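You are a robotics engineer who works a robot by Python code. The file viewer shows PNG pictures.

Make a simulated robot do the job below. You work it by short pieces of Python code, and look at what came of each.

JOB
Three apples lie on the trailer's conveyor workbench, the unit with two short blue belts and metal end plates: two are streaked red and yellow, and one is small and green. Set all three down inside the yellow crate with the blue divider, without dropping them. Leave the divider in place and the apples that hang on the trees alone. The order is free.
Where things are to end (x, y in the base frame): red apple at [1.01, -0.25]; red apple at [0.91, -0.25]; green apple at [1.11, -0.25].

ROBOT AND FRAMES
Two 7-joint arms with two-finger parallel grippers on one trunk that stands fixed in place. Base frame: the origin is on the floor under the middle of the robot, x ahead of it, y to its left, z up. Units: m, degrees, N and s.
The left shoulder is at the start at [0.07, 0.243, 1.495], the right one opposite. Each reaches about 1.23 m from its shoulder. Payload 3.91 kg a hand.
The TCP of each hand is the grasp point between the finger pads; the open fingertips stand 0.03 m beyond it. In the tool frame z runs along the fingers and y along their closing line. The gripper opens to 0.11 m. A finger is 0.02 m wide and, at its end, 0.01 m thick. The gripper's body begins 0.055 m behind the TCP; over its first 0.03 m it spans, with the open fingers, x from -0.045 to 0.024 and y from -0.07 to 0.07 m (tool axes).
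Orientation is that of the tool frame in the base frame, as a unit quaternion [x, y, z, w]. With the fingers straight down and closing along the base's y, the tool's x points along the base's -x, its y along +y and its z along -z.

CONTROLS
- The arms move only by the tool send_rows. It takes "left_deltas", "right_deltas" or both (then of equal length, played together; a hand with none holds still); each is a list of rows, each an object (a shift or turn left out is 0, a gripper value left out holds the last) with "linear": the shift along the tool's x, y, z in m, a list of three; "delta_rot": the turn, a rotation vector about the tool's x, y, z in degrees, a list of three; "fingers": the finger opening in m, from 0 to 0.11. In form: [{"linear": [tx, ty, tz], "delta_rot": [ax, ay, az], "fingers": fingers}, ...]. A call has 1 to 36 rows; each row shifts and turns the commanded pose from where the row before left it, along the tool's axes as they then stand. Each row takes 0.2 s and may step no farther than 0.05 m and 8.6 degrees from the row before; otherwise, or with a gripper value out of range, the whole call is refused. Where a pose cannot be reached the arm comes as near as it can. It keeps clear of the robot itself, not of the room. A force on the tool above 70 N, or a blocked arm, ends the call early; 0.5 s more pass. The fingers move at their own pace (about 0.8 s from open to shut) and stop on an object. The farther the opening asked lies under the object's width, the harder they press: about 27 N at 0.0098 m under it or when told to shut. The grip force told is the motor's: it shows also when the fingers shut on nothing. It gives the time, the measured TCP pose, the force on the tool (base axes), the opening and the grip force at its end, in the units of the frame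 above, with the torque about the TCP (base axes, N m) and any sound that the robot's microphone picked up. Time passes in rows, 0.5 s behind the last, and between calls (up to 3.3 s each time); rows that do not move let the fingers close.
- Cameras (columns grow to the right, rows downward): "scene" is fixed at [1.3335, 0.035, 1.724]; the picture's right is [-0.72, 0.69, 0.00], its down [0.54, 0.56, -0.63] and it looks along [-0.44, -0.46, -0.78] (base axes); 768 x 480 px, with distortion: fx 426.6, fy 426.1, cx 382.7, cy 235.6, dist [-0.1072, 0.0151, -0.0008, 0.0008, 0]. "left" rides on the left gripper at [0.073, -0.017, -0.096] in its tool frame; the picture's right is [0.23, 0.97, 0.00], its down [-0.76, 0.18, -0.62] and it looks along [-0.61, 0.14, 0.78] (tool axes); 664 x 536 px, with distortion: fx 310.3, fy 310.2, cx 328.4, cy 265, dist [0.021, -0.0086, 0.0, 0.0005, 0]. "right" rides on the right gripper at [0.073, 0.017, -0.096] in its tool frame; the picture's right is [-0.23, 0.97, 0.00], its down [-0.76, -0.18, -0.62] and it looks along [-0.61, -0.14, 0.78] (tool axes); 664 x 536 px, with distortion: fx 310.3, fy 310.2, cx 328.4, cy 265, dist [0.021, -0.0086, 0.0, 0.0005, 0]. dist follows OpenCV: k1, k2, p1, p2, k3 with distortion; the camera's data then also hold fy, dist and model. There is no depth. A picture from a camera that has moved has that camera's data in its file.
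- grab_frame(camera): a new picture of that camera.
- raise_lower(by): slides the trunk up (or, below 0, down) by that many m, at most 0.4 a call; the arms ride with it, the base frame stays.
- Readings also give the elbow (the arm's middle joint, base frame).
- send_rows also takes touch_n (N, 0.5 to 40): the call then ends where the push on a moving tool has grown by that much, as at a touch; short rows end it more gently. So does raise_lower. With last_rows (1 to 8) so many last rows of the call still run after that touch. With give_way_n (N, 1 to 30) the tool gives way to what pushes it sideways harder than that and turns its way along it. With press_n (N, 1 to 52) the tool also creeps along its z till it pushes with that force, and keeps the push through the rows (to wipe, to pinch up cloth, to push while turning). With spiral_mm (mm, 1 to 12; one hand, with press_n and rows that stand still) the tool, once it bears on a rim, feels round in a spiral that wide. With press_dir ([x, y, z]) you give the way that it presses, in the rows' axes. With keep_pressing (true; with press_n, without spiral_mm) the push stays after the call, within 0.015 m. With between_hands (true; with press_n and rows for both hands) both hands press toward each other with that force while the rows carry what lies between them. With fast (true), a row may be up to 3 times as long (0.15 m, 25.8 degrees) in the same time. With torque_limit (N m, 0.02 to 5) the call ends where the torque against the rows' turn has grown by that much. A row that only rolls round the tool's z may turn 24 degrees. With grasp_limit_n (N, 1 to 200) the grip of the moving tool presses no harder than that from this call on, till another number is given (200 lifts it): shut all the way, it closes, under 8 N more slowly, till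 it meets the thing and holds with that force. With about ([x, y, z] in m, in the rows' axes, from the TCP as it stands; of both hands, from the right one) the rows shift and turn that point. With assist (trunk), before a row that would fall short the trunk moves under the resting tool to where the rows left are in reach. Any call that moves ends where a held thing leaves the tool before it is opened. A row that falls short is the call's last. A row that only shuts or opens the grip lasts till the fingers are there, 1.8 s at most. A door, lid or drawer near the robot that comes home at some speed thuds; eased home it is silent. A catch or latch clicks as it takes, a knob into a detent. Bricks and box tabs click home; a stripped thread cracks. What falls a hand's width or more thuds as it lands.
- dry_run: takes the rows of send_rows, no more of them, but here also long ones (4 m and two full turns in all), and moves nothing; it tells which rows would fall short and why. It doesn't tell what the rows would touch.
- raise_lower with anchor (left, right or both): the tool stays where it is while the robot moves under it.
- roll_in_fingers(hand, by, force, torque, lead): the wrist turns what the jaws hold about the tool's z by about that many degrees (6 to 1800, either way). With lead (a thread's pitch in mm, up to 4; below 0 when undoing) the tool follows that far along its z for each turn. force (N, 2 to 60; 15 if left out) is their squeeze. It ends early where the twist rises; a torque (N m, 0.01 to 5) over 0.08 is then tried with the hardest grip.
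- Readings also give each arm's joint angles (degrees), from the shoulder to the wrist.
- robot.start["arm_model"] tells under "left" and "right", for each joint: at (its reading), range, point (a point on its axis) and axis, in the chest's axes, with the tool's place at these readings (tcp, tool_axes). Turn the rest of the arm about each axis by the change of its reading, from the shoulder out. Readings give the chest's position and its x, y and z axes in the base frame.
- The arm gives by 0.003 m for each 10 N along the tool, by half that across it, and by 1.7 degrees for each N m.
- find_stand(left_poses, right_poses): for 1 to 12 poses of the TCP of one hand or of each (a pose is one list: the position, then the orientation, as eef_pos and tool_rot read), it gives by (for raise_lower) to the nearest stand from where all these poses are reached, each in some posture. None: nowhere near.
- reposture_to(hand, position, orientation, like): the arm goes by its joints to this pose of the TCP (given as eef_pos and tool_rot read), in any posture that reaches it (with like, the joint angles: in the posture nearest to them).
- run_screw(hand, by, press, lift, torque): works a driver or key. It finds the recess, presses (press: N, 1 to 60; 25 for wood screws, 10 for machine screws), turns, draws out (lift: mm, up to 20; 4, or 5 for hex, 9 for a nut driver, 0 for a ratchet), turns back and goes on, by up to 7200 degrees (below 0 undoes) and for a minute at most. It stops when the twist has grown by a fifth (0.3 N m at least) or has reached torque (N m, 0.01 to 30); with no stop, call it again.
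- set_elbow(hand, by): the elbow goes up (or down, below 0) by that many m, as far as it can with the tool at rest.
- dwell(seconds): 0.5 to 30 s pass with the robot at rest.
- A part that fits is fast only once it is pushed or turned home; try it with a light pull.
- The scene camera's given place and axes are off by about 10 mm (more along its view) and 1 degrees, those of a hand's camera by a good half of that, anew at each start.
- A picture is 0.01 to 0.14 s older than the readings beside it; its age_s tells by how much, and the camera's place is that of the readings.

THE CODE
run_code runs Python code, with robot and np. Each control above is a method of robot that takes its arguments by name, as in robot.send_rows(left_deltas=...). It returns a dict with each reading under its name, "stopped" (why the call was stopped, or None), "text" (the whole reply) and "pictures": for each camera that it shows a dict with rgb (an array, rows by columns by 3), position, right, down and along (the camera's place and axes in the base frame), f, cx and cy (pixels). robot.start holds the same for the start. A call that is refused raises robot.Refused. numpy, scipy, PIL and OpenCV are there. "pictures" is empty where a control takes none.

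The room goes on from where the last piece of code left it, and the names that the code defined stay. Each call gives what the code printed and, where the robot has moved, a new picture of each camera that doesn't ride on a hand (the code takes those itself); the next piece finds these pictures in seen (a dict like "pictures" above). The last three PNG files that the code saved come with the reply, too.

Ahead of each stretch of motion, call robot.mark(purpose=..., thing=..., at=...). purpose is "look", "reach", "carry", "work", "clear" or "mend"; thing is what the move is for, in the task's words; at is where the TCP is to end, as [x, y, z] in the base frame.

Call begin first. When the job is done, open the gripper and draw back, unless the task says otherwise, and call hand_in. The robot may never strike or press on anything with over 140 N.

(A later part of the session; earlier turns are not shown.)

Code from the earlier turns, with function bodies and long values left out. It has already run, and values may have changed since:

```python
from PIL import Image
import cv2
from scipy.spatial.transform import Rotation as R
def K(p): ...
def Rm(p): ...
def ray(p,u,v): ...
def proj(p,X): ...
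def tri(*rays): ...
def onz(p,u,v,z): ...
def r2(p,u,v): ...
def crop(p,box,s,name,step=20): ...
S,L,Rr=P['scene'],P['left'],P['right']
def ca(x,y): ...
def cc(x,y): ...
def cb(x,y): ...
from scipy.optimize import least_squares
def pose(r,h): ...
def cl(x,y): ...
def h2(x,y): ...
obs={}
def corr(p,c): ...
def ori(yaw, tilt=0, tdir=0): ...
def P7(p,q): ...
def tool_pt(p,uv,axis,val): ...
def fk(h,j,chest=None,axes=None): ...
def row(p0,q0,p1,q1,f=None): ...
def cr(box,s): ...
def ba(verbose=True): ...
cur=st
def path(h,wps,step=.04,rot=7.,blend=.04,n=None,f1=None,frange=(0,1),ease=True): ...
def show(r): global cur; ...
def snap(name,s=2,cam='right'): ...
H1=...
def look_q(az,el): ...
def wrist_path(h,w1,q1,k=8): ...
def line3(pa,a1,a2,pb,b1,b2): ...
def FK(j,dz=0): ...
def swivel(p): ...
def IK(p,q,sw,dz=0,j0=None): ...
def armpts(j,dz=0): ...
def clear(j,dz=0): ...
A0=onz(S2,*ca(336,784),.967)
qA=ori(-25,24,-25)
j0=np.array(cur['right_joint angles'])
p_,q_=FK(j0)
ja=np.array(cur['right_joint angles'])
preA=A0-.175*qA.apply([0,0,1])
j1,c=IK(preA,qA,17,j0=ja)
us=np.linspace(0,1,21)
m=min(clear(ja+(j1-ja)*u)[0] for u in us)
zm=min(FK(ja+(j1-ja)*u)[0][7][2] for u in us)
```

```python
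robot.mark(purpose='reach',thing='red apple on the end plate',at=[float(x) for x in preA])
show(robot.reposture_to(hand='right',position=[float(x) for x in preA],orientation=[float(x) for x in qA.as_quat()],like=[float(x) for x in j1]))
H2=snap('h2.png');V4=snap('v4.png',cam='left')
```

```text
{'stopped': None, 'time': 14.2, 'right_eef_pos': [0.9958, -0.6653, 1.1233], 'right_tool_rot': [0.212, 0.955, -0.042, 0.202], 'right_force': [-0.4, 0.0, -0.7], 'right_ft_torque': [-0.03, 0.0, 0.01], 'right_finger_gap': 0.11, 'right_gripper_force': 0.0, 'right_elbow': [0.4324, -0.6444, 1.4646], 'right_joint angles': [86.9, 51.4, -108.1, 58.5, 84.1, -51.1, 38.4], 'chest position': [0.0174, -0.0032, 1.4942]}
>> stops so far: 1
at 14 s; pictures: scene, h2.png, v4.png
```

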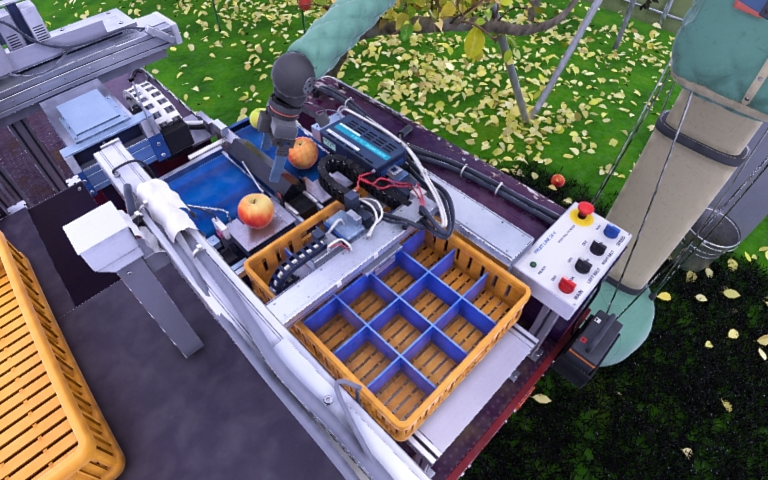

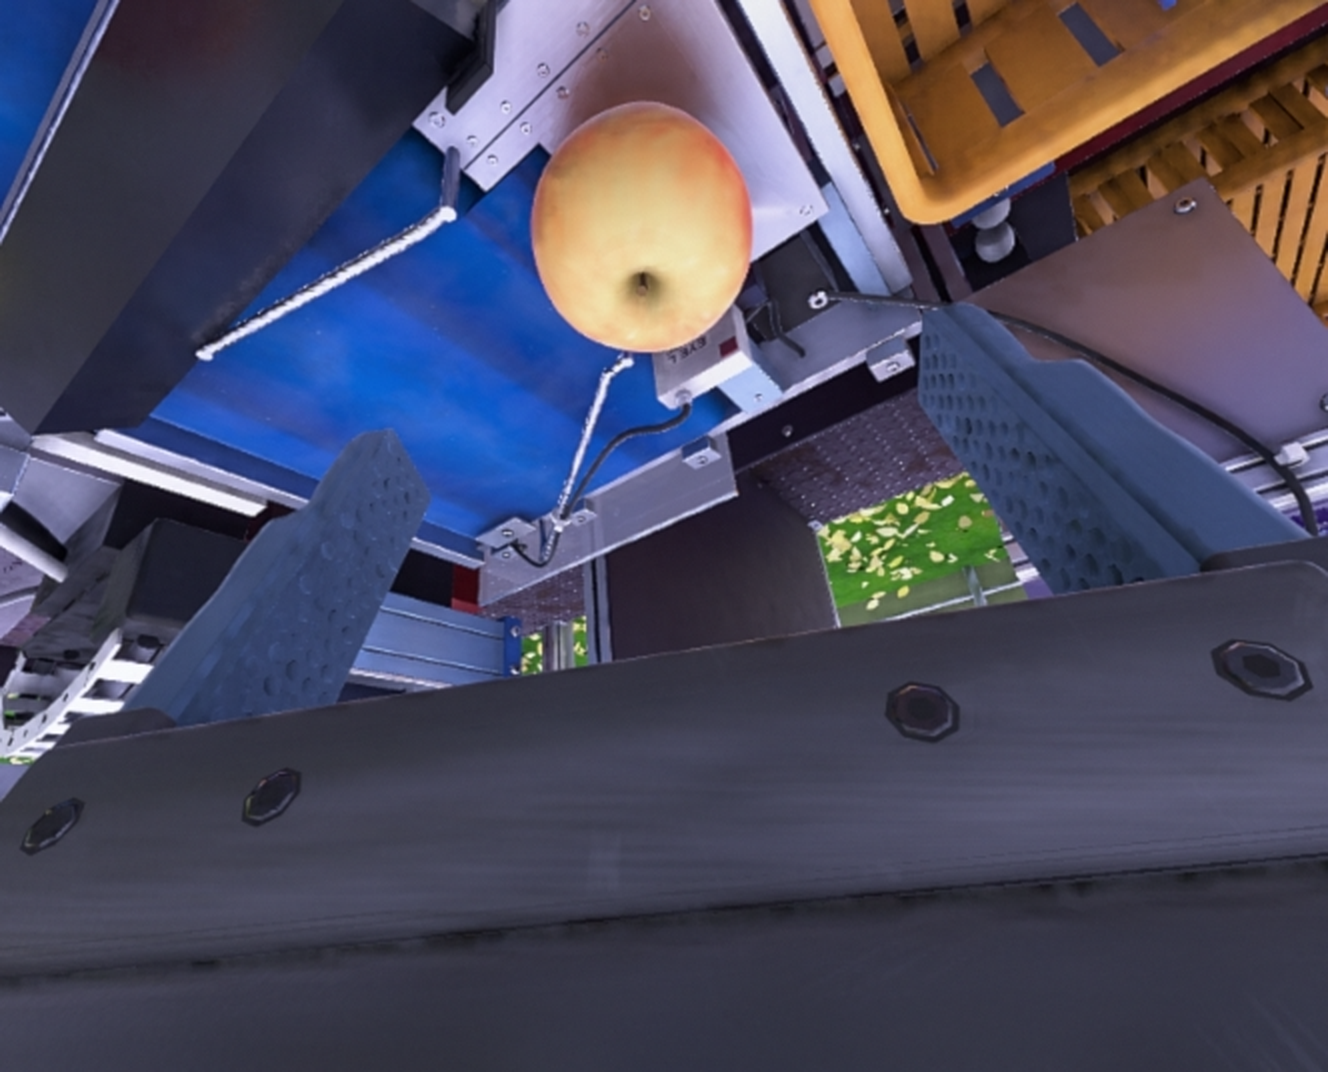

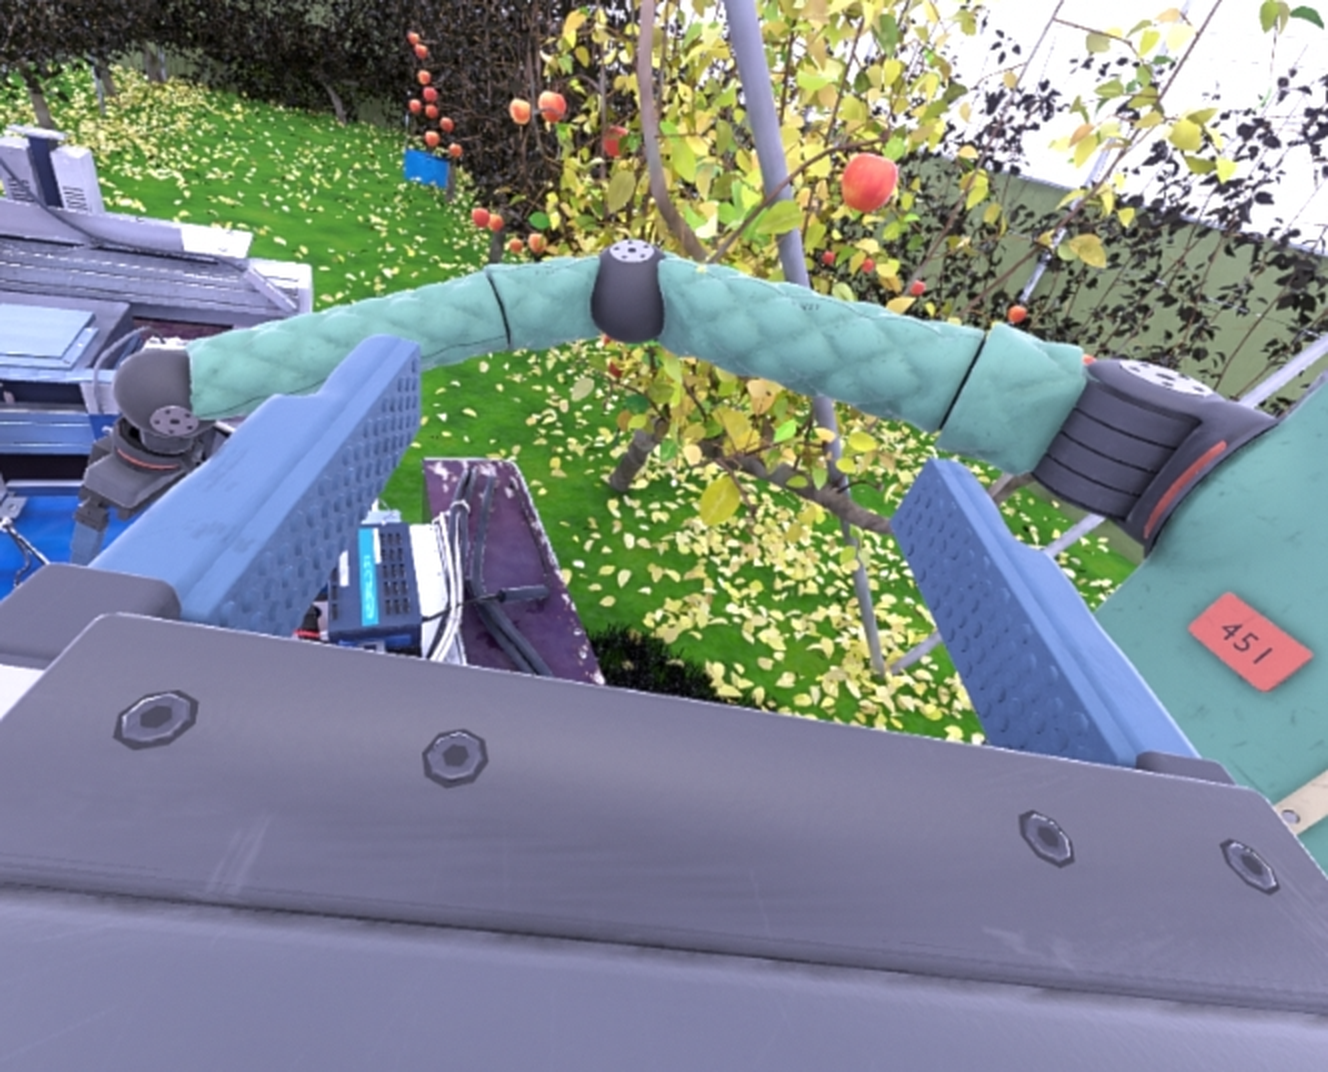

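```python
obs['plateA']=[(S,ca(295,1030)),(H2,h2(829,208))]
obs['rod2']=[(S,ca(257,492)),(H2,h2(204,353)),(H1,h2(499,656))]
obs['stemA']=[(S,ca(326,730)),(H2,h2(645,284))]
obs['sensor']=[(S,ca(95,830)),(H2,h2(684,399))]
obs['stem'].append((H1,h2(546,553)));obs['rod'].append((H1,h2(182,456)));obs['screw'].append((H1,h2(529,532)))
C=ba()
S2,H2c=corr(S,C),corr(H2,C)
from scipy.ndimage import map_coordinates
def contour(p,c0,r0,n=60,w=.2):
    # outline near the projection of a sphere, by strongest colour step
    o=p['position'];d=c0-o;D=np.linalg.norm(d);d/=D;a=np.cross(d,p['down']);a/=np.linalg.norm(a);b=np.cross(d,a)
    lab=cv2.GaussianBlur(cv2.cvtColor(p['rgb'],cv2.COLOR_RGB2LAB).astype(float),(0,0),.6)*[.6,1,1];out=[]
    for th in np.linspace(0,2*np.pi,n,endpoint=False):
        al=np.arcsin(r0/D)*np.linspace(1-w,1+w,81)
        uv=proj(p,o+np.outer(np.cos(al),d)+np.outer(np.sin(al),a*np.cos(th)+b*np.sin(th)))
        v=np.array([map_coordinates(lab[...,k],[uv[:,1],uv[:,0]],order=1) for k in range(3)]).T
        g=np.linalg.norm(v[8:]-v[:-8],axis=1);out.append(uv[g.argmax()+4])
    return np.array(out)
def fit_ell(views,c0,r0):
    rays=[ray(p,*uv) for p,ct in views for uv in ct];O=np.array([r[0] for r in rays]);D=np.array([r[1] for r in rays])
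    def f(x):
        s=np.array([x[3],x[3],x[4]]);o=(O-x[:3])/s;d=D/s;d/=np.linalg.norm(d,axis=1)[:,None]
        return (np.linalg.norm(np.cross(o,d),axis=1)-1)*x[3]
    s=least_squares(f,np.r_[c0,r0,r0],loss='cauchy',f_scale=.001);return s.x.round(4),np.median(abs(s.fun)).round(4)
def cone(p,ct):
    D=np.array([ray(p,*uv)[1] for uv in ct]);d0=D.mean(0);d0/=np.linalg.norm(d0)
    s=least_squares(lambda x:np.r_[np.arccos(D@x[:3]/np.linalg.norm(x[:3]))-x[3],np.linalg.norm(x[:3])-1],np.r_[d0,np.arccos(D@d0).mean()],loss='cauchy',f_scale=.003)
    return (p['position'],s.x[:3]/np.linalg.norm(s.x[:3])),s.x[3]
def drawc(views,name):
    ims=[]
    for p,ct in views:
        c=ct.mean(0);h=int(np.ptp(ct,axis=0).max()*.75);b=(int(c[0])-h,int(c[1])-h,int(c[0])+h,int(c[1])+h)
        im=np.array(Image.fromarray(p['rgb']).crop(b).resize((640,640),Image.BICUBIC))
        for uv in ct: cv2.circle(im,tuple(((uv-b[:2]+.5)*320/h).astype(int).tolist()),2,(0,255,0),-1)
        ims.append(im)
    Image.fromarray(np.hstack(ims)).save(name)
def measure(ps,c0,r0,name='a.png'):
    vs=[(p,contour(p,c0,r0)) for p in ps];cs=[cone(*v) for v in vs];X,e=tri(*[c[0] for c in cs])
    print('sphere',X,e,[round(2*np.sin(c[1])*np.linalg.norm(X-c[0][0]),4) for c in cs],'ell',fit_ell(vs,X,r0));drawc(vs,name);return X
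A1=tri(ray(S2,*ca(336,784)),r2(H2c,642,230))[0]
A1=measure([S2,H2c],A1,.043)
t,q=pose(cur,'right');print(q.inv().apply(A1-t))
```

```text
cost 13.096784484680907 [-0.0004  0.0011 -0.0007] [ 0.4 -0.2 -0.1  1.4 -0.4 -0.3  0.1  0.1 -0.5  0.4 -0.2  0.5  0.2 -0.1
  0.6 -0.5 -0.1 -1.  -0.1  0.2  0.2 -0. ]
[[-0.0004  0.0065 -0.0006]
 [-0.0049 -0.0011  0.0053]
 [-0.0008  0.0038  0.0087]] [[-1.07 -0.47 -0.56]
 [ 0.27  0.19  0.6 ]
 [ 0.52 -0.3   0.12]]
box xmax ymin [ 0.7962 -0.7547  1.0398] [[-0.1, -0.1], [0.1, -0.1]]
cyan [ 0.7578 -0.7389  1.0419] [[-0.2, -0.2], [0.1, -0.1]]
w2a [ 0.7787 -0.7421  1.0418] [[0.0, -0.2], [0.0, 0.0]]
w2b [ 0.7786 -0.6174  1.0421] [[0.1, 0.2], [-0.1, -0.0]]
w1a [ 0.7357 -0.7392  1.0418] [[-0.1, -0.2], [0.1, -0.0]]
w1b [ 0.7362 -0.6599  1.042 ] [[-0.0, 0.1], [-0.0, -0.0]]
screw [ 0.7871 -0.78    1.0374] [[-0.2, -0.2], [0.0, -0.1], [0.1, -0.0]]
stem [ 0.8381 -0.7926  0.9954] [[0.6, 0.5], [-0.6, 0.4], [0.3, -0.1]]
rod [ 0.7306 -1.0211  0.9567] [[-0.3, -0.4], [-0.6, -0.3], [0.9, 0.1]]
plate corner [ 0.7953 -0.7907  1.0361] [[0.3, 0.3], [-0.1, 0.1]]
d00 [ 1.0527 -0.2004  0.9045] [[0.0, -0.4], [0.1, 0.2]]
d10 [ 0.9528 -0.2004  0.9047] [[0.3, 0.0], [-0.1, 0.1]]
d20 [ 0.854  -0.2011  0.9048] [[0.3, 0.1], [-0.2, 0.0]]
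d11 [ 0.9537 -0.3006  0.9049] [[-0.2, 0.1], [0.1, -0.1]]
d21 [ 0.8545 -0.3008  0.9049] [[-0.2, 0.1], [0.1, -0.1]]
d02 [ 1.0541 -0.4     0.9049] [[-0.1, 0.2], [-0.0, -0.1]]
plateA [ 1.1289 -0.6387  0.9195] [[-1.1, -0.3], [0.1, -0.2]]
rod2 [ 0.9742 -0.8896  0.9582] [[0.2, -0.1], [0.1, 0.1], [-0.1, -0.1]]
stemA [ 1.052  -0.6978  0.9925] [[0.0, 0.0], [-0.0, 0.0]]
sensor [ 1.1427 -0.7389  0.9687] [[0.5, 0.5], [-0.1, 0.2]]
sphere [ 1.055  -0.6981  0.9629] [0.0004, 0.0004] [np.float64(0.0887), np.float64(0.0879)] ell (array([ 1.055 , -0.6981,  0.9625,  0.0438,  0.0454]), np.float64(0.0004))
[ 0.00299847 -0.00561825  0.17397725]
at 14 s; pictures: a.png
```

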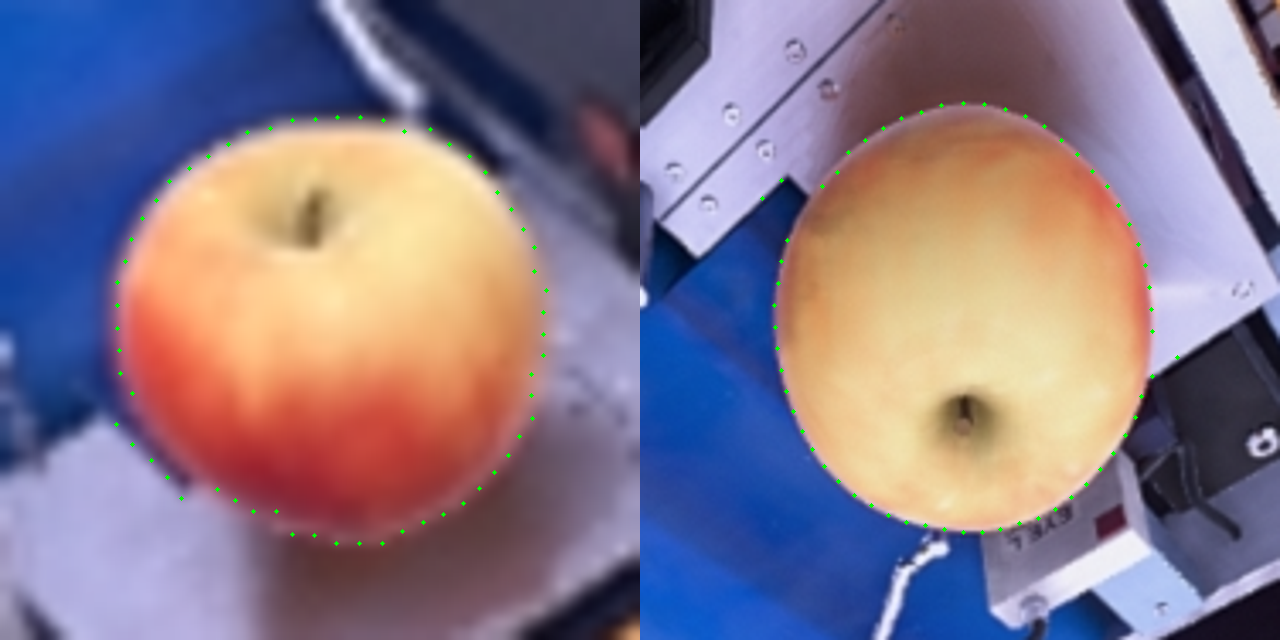

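```python
def go(wps,purpose,thing,kw={},extra=[],**k):
    rows=path('right',wps,**k)+extra
    d=robot.dry_run(right_deltas=rows)['text']
    if 'every row' not in d: print('NOT RUN',d); return False
    robot.mark(purpose=purpose,thing=thing,at=[float(x) for x in wps[-1][0]])
    show(robot.send_rows(right_deltas=rows,**kw))
    t,q=pose(cur,'right');j=cur['right_joint angles'];dz=cur['chest position'][2]-1.496
    print('rows',len(rows),'err',(t-wps[-1][0]).round(4),(q*wps[-1][1].inv()).as_rotvec(degrees=True).round(2),'swivel',swivel(FK(j)[0]).round(),clear(j,dz)[:2])
    return not cur['stopped']
gA=A1-.025*qA.apply([0,0,1])
if go([(A1-.08*qA.apply([0,0,1]),qA),(gA,qA)],'reach','red apple on the end plate',step=.022,blend=.02):
    H3=snap('h3.png');H3c=corr(H3,C)
    t,q=pose(cur,'right');print(q.inv().apply(A1-t))
```

```text
NOT RUN right hand would fall short: row 9 (row 9: the arm is stretched; short by 0.007 m and 0.0 degrees; the last pose is in reach with the trunk moved by -0.05 m; with assist the robot looks for a place from which the rows are in reach)
at 14 s; pictures: scene
```

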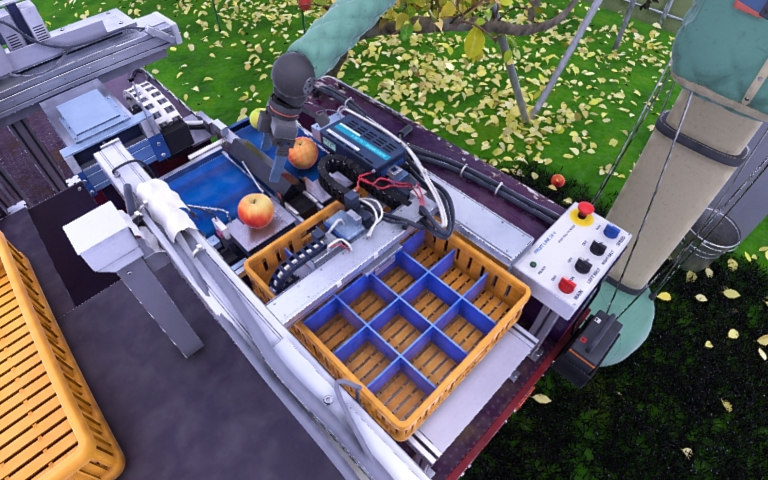

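```python
robot.mark(purpose='reach',thing='red apple on the end plate',at=[float(x) for x in gA])
show(robot.raise_lower(by=-0.05))
if not cur['stopped'] and go([(A1-.07*qA.apply([0,0,1]),qA),(gA,qA)],'reach','red apple on the end plate',step=.02,blend=.02):
    H3=snap('h3.png');H3c=corr(H3,C)
    t,q=pose(cur,'right');print(q.inv().apply(A1-t))
```

```text
{'stopped': None, 'time': 15.4, 'right_eef_pos': [0.9932, -0.6656, 1.0763], 'right_tool_rot': [0.212, 0.955, -0.042, 0.202], 'right_force': [-0.5, 0.3, -0.6], 'right_ft_torque': [0.0, 0.04, -0.01], 'right_finger_gap': 0.11, 'right_gripper_force': 0.2, 'right_elbow': [0.4332, -0.6453, 1.4127], 'right_joint angles': [86.8, 51.5, -108.0, 58.6, 83.9, -51.1, 38.4], 'chest position': [0.0159, -0.004, 1.4447]}
>> stops so far: 1
{'stopped': None, 'time': 17.3, 'right_eef_pos': [1.0466, -0.6939, 0.9832], 'right_tool_rot': [0.21, 0.956, -0.045, 0.2], 'right_force': [-0.1, -0.1, 0.1], 'right_ft_torque': [0.01, 0.0, 0.0], 'right_finger_gap': 0.11, 'right_gripper_force': 0.0, 'right_elbow': [0.5028, -0.5503, 1.33], 'right_joint angles': [75.7, 38.2, -100.3, 30.0, 92.5, -47.5, 20.4], 'chest position': [0.0169, -0.0037, 1.4453]}
>> right joints allow a turn about the tool's z of: [150.0, -180.0]
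>> stops so far: 1
rows 8 err [ 0.0008 -0.0001 -0.0025] [0.04 0.36 0.2 ] swivel 16.0 (np.float64(0.319), np.float64(1.159))
[-0.000452   -0.00024741  0.02236123]
at 17 s; pictures: scene, h3.png
```

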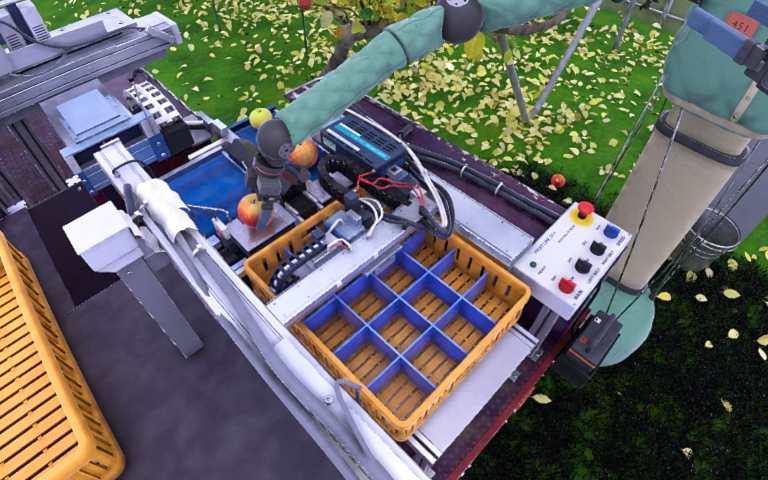

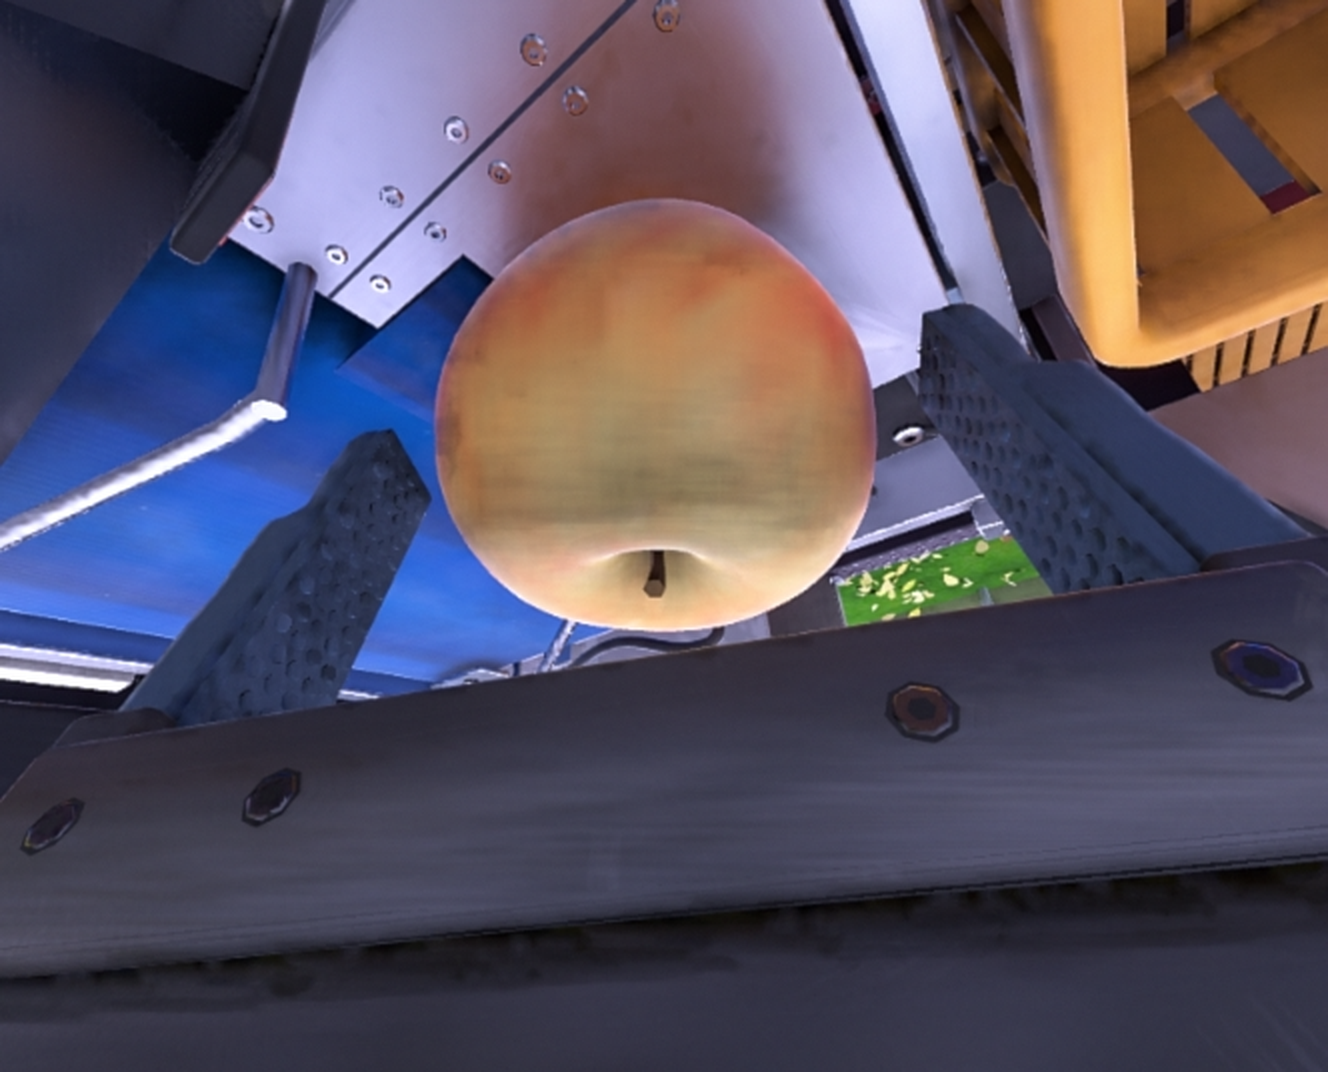

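```python
A2=measure([S2,H2c,H3c],A1,.044)
t,q=pose(cur,'right');rel=q.inv().apply(A2-t);print(rel)
if abs(rel[0])<.004 and abs(rel[1])<.004 and .018<rel[2]<.027:
    robot.mark(purpose='reach',thing='red apple on the end plate',at=[float(x) for x in gA])
    show(robot.send_rows(right_deltas=[{'linear':[0,0,float(min(0,rel[2]-.0245))],'fingers':0.07},{'fingers':0.07},{},{}],grasp_limit_n=20))
    H4=snap('h4.png')
    t,q=pose(cur,'right');print(q.inv().apply(A2-t))
```

```text
sphere [ 1.0549 -0.6975  0.9637] [0.0006, 0.0006, 0.0005] [np.float64(0.0885), np.float64(0.0876), np.float64(0.0863)] ell (array([ 1.0552, -0.698 ,  0.963 ,  0.0438,  0.044 ]), np.float64(0.0007))
[-0.00045974  0.00025366  0.0214901 ]
{'stopped': None, 'time': 18.8, 'right_eef_pos': [1.0452, -0.6939, 0.9864], 'right_tool_rot': [0.211, 0.955, -0.045, 0.204], 'right_force': [1.5, -0.3, 3.0], 'right_ft_torque': [-0.02, -0.18, -0.02], 'right_finger_gap': 0.086, 'right_gripper_force': 17.2, 'right_elbow': [0.4968, -0.5546, 1.3306], 'right_joint angles': [76.0, 38.9, -100.4, 31.5, 91.7, -47.3, 21.5], 'chest position': [0.0167, -0.0032, 1.4453]}
>> right joints allow a turn about the tool's z of: [150.0, -180.0]
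>> stops so far: 1
[-0.00013957  0.00081846  0.02493292]
at 19 s; pictures: scene, a.png, h4.png
```

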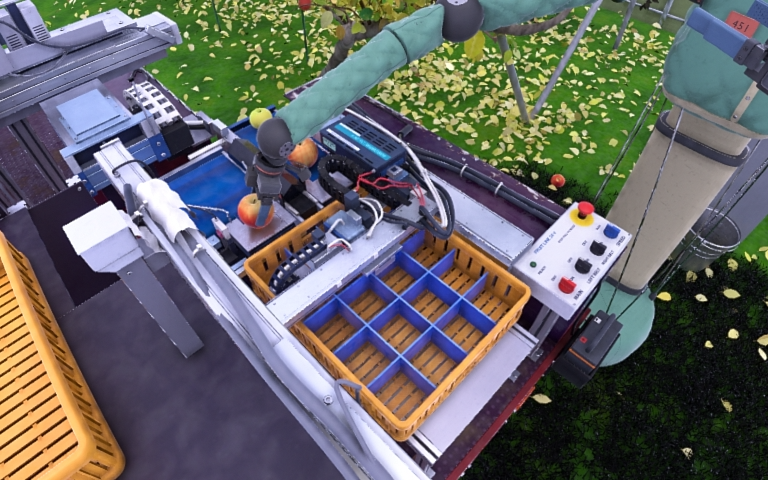

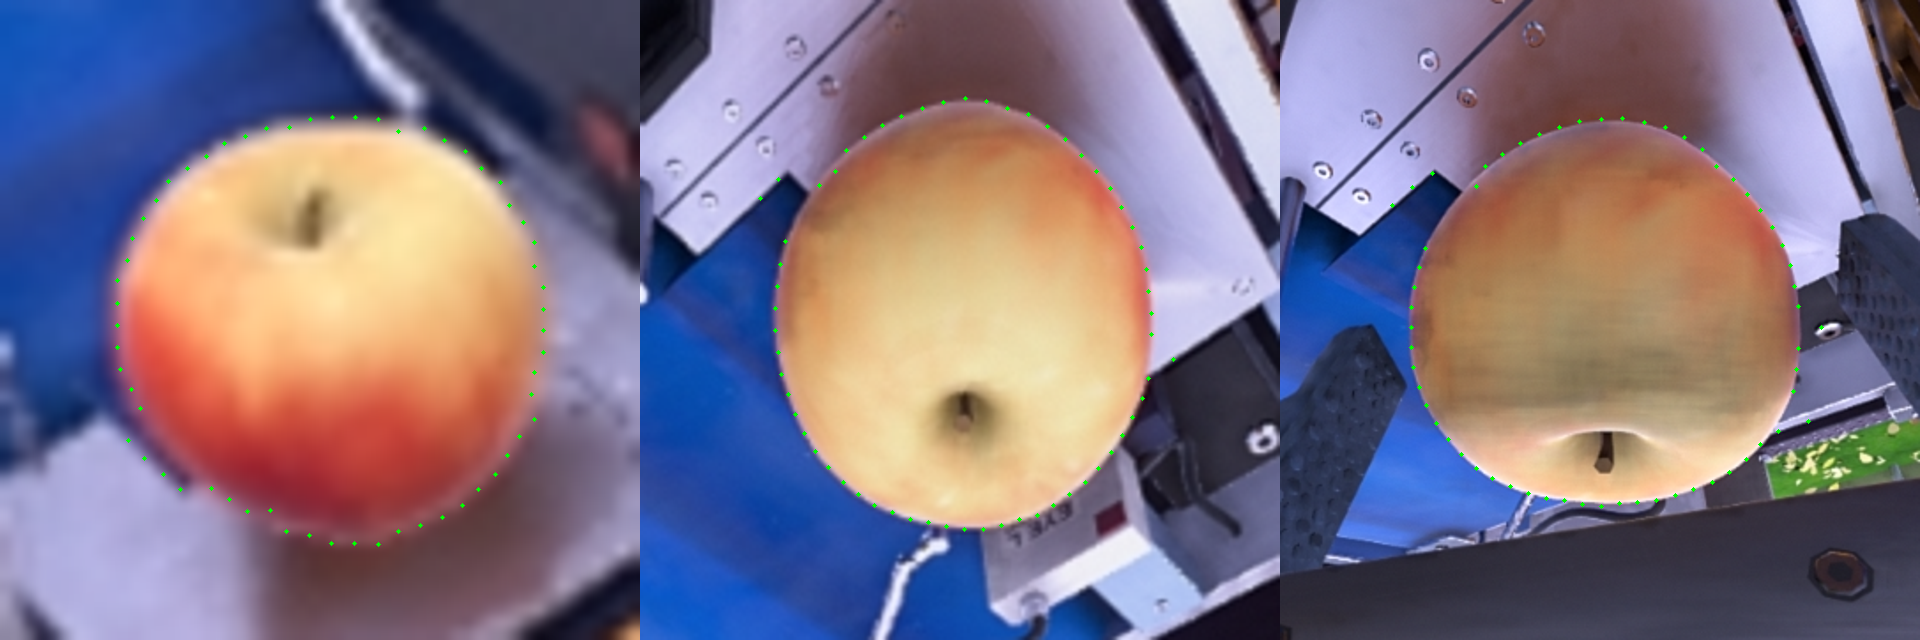

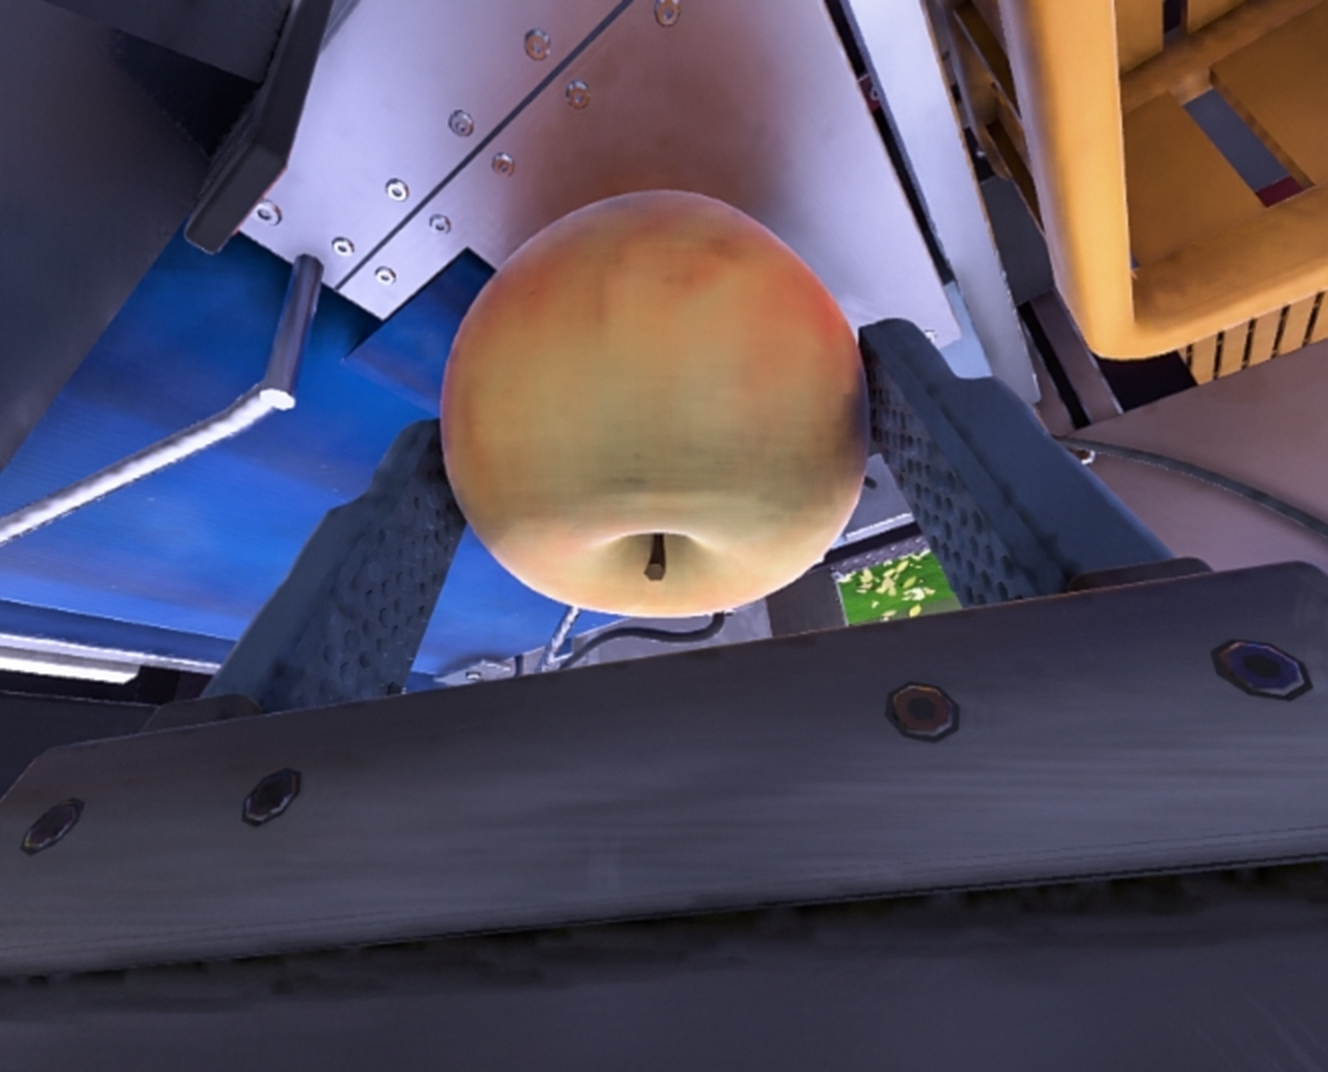

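```python
qP=ori(-45)
if go([([1.025,-.68,1.165],ori(-27,20,-25)),([1.004,-.26,1.165],qP),([1.004,-.25,1.0],qP)],'carry','red apple to the crate cell at [1.01, -0.25]',step=.036,blend=.07):
    H5=snap('h5.png');H5c=corr(H5,C)
    Sn=snap('s.png',cam='scene');crop(Sn,(320,220,480,380),6,'s.png')
    print((proj(H5c,[[x,y,.905] for x in (.854,.9535,1.0535) for y in (-.2,-.3)])*2+.5).round())
```

```text
{'stopped': None, 'time': 23.9, 'right_eef_pos': [1.0049, -0.2481, 0.9981], 'right_tool_rot': [0.385, 0.923, -0.003, 0.0], 'right_force': [-0.4, 0.1, -3.5], 'right_ft_torque': [-0.02, -0.03, -0.01], 'right_finger_gap': 0.0858, 'right_gripper_force': 17.8, 'right_elbow': [0.5659, -0.4508, 1.3693], 'right_joint angles': [82.7, 26.2, -106.8, 56.3, 95.2, -69.4, 75.5], 'chest position': [0.0182, 0.0003, 1.4443]}
>> right joints allow a turn about the tool's z of: [100.0, -240.0]
>> stops so far: 1
rows 24 err [ 0.0009  0.0019 -0.0019] [-0.32  0.13 -0.28] swivel 15.0 (np.float64(0.409), np.float64(1.191))
[[  88. -348.]
 [  62.  176.]
 [ 577.   17.]
 [ 433.  367.]
 [ 893.  261.]
 [ 694.  502.]]
at 24 s; pictures: scene, h5.png, s.png
```

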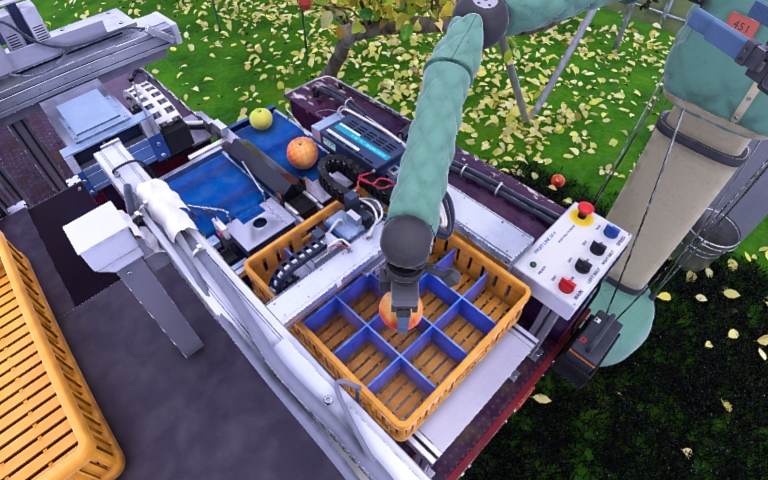

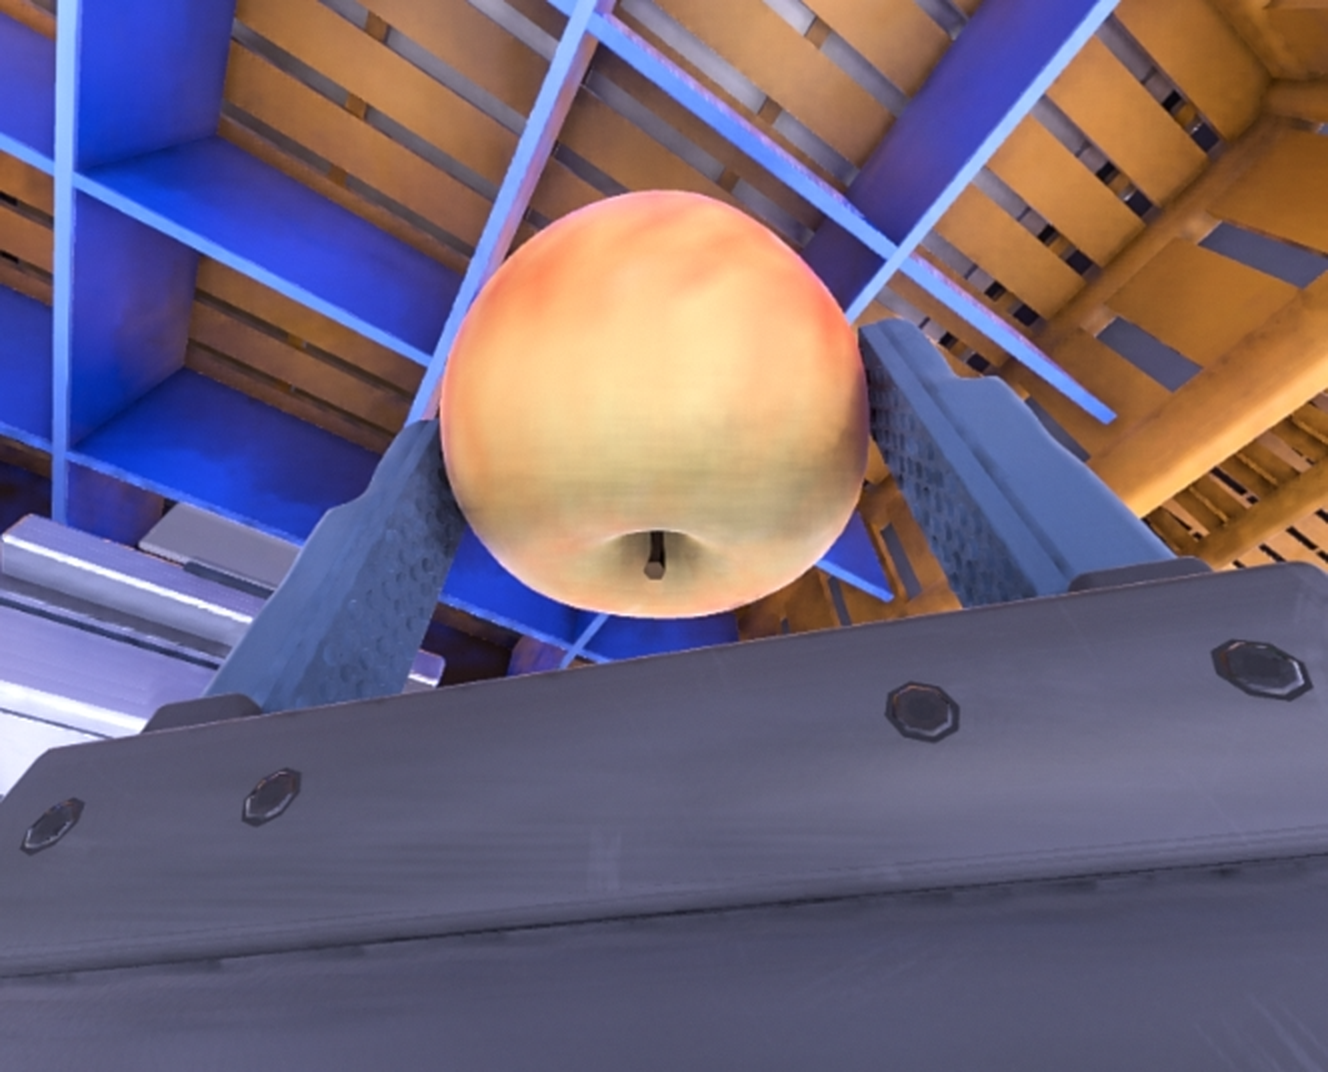

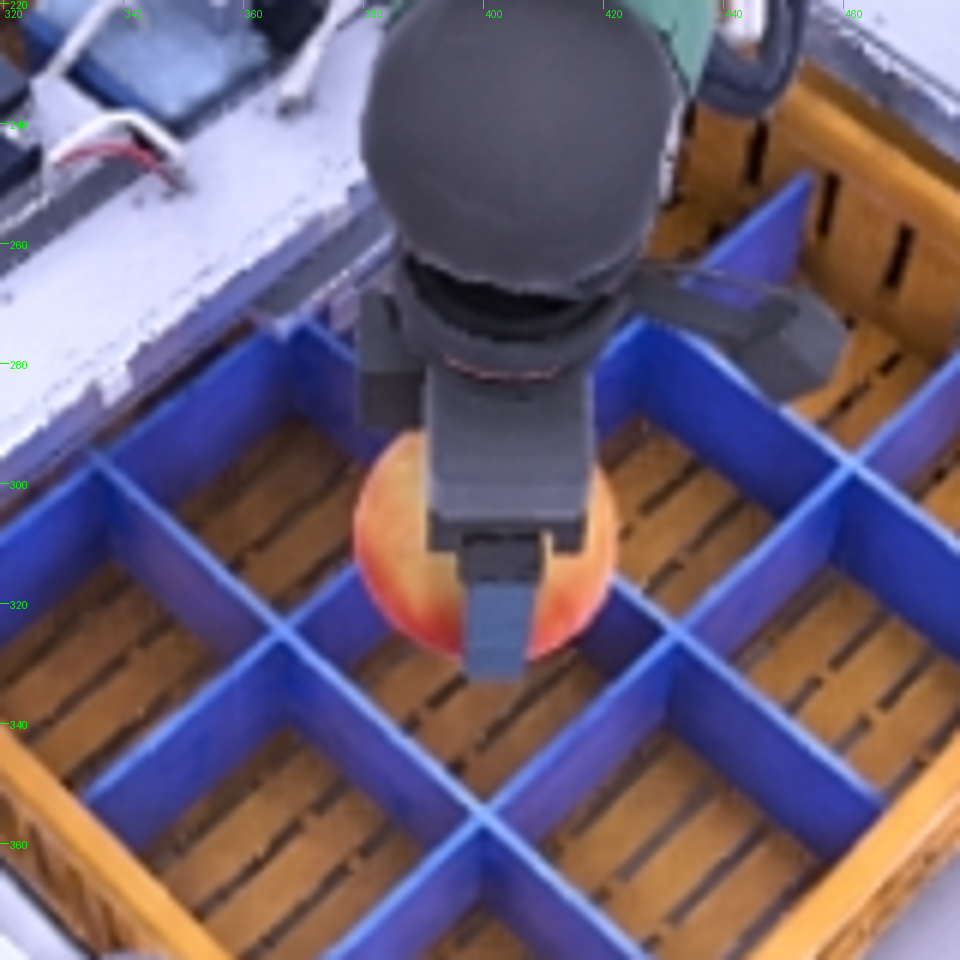

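```python
t0,q0=Rr['tool'];Mct=Rm(Rr)@q0.as_matrix();pct=q0.inv().apply(Rr['position']-t0);print(pct)
def tool_of(p):
    q=R.from_matrix(Rm(p).T@Mct);return p['position']-q.apply(pct),q
Hx=snap('h5.png')
for p in (H5,Hx): print(tool_of(p)[0].round(4),tool_of(p)[1].as_quat().round(4))
H5c=corr(Hx,C)
for xy in [(583,15),(899,256),(65,172),(60,454),(574,649),(1110,418),(890,597)]: print(xy,onz(corr(H5,C),*h2(*xy),.905))
for z in (.83,.835,.84): print(onz(corr(H5,C),*h2(217,135),z),onz(corr(H5,C),*h2(185,367),z))
print('thick',onz(H5c,*h2(56,100),.905),onz(H5c,*h2(78,100),.905))
t,q=tool_of(Hx);ct=contour(H5c,t+q.apply([0,0,.025]),.044);(o,d),al=cone(H5c,ct);print('apple rel',q.inv().apply(o+d*.0432/np.sin(al)-t))
print(np.abs(Hx['rgb'].astype(float)-H5['rgb']).mean())
import os;os.remove('h5.png')
```

```text
[ 0.07121001  0.0182753  -0.0953797 ]
[ 1.0029 -0.2467  0.9996] [ 0.3833  0.9236 -0.0041 -0.0011]
[ 1.0029 -0.2467  0.9996] [ 0.3833  0.9236 -0.0041 -0.0011]
(583, 15) [ 0.9544 -0.199   0.905 ]
(899, 256) [ 1.054  -0.1982  0.905 ]
(65, 172) [ 0.8546 -0.2985  0.905 ]
(60, 454) [ 0.8547 -0.4001  0.905 ]
(574, 649) [ 1.0538 -0.3985  0.905 ]
(1110, 418) [ 1.151  -0.1983  0.905 ]
(890, 597) [ 1.151  -0.2978  0.905 ]
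[ 0.8534 -0.3003  0.83  ] [ 0.8542 -0.4028  0.83  ]
[ 0.8557 -0.2982  0.835 ] [ 0.8565 -0.3987  0.835 ]
[ 0.8579 -0.2961  0.84  ] [ 0.8587 -0.3946  0.84  ]
thick [ 0.8523 -0.2816  0.905 ] [ 0.8569 -0.2788  0.905 ]
apple rel [-0.00127286  0.00033971  0.02711006]
7.206112697056884
at 24 s; pictures: none, as the robot has not moved
```

```python
t,q=pose(cur,'right');xy=t[:2]+[.001,-.0012]
if go([([*xy,.948],qP)],'carry','red apple into the crate cell at [1.01, -0.25]',step=.02):
    H6=snap('h6.png');H6c=corr(H6,C);t,q=tool_of(H6);print('cam tool',t.round(4))
    if abs(t[0]-1.004)<.002 and abs(t[1]+.248)<.002:
        t,q=pose(cur,'right')
        go([([t[0],t[1],.897],q)],'carry','red apple into the crate cell at [1.01, -0.25]',kw=dict(touch_n=2.5),step=.004)
        H6=snap('h6.png');print('cam tool',tool_of(H6)[0].round(4))
    Sn=snap('s.png',cam='scene');crop(Sn,(320,220,480,380),6,'s.png')
```

```text
{'stopped': None, 'time': 25.2, 'right_eef_pos': [1.0063, -0.2502, 0.9479], 'right_tool_rot': [0.381, 0.925, 0.002, 0.0], 'right_force': [0.1, -0.4, -3.9], 'right_ft_torque': [-0.04, -0.01, -0.01], 'right_finger_gap': 0.0858, 'right_gripper_force': 17.3, 'right_elbow': [0.5679, -0.4318, 1.3349], 'right_joint angles': [78.8, 24.5, -105.6, 51.8, 94.2, -67.1, 72.8], 'chest position': [0.0181, 0.0003, 1.4443]}
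>> right joints allow a turn about the tool's z of: [100.0, -240.0]
>> stops so far: 1
rows 5 err [ 0.0004 -0.0009 -0.0001] [ 0.21 -0.09  0.23] swivel 14.0 (np.float64(0.415), np.float64(1.141))
cam tool [ 1.0029 -0.2493  0.9479]
{'stopped': "stopped in row 14 (right hand): the force on the tool changed by as much as was asked; the commanded pose now lies on the row's line, as far along as the tool got", 'time': 28.4, 'right_eef_pos': [1.007, -0.2507, 0.9065], 'right_tool_rot': [0.382, 0.924, 0.0, -0.002], 'right_force': [0.7, 0.3, -2.5], 'right_ft_torque': [-0.03, -0.01, -0.01], 'right_finger_gap': 0.0858, 'right_gripper_force': 17.6, 'right_elbow': [0.5642, -0.4173, 1.3101], 'right_joint angles': [76.0, 22.4, -105.7, 47.4, 94.4, -65.2, 70.7], 'chest position': [0.0181, 0.0004, 1.4445]}
>> right joints allow a turn about the tool's z of: [100.0, -240.0]
>> stops so far: 1
>> stopped in row 14 (right hand): the force on the tool changed by as much as was asked; the commanded pose now lies on the row's line, as far along as the tool got
rows 15 err [ 0.0007 -0.0005  0.0095] [-0.12  0.3  -0.15] swivel 14.0 (np.float64(0.425), np.float64(1.099))
cam tool [ 1.003  -0.2491  0.9067]
at 28 s; pictures: scene, h6.png, s.png
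```

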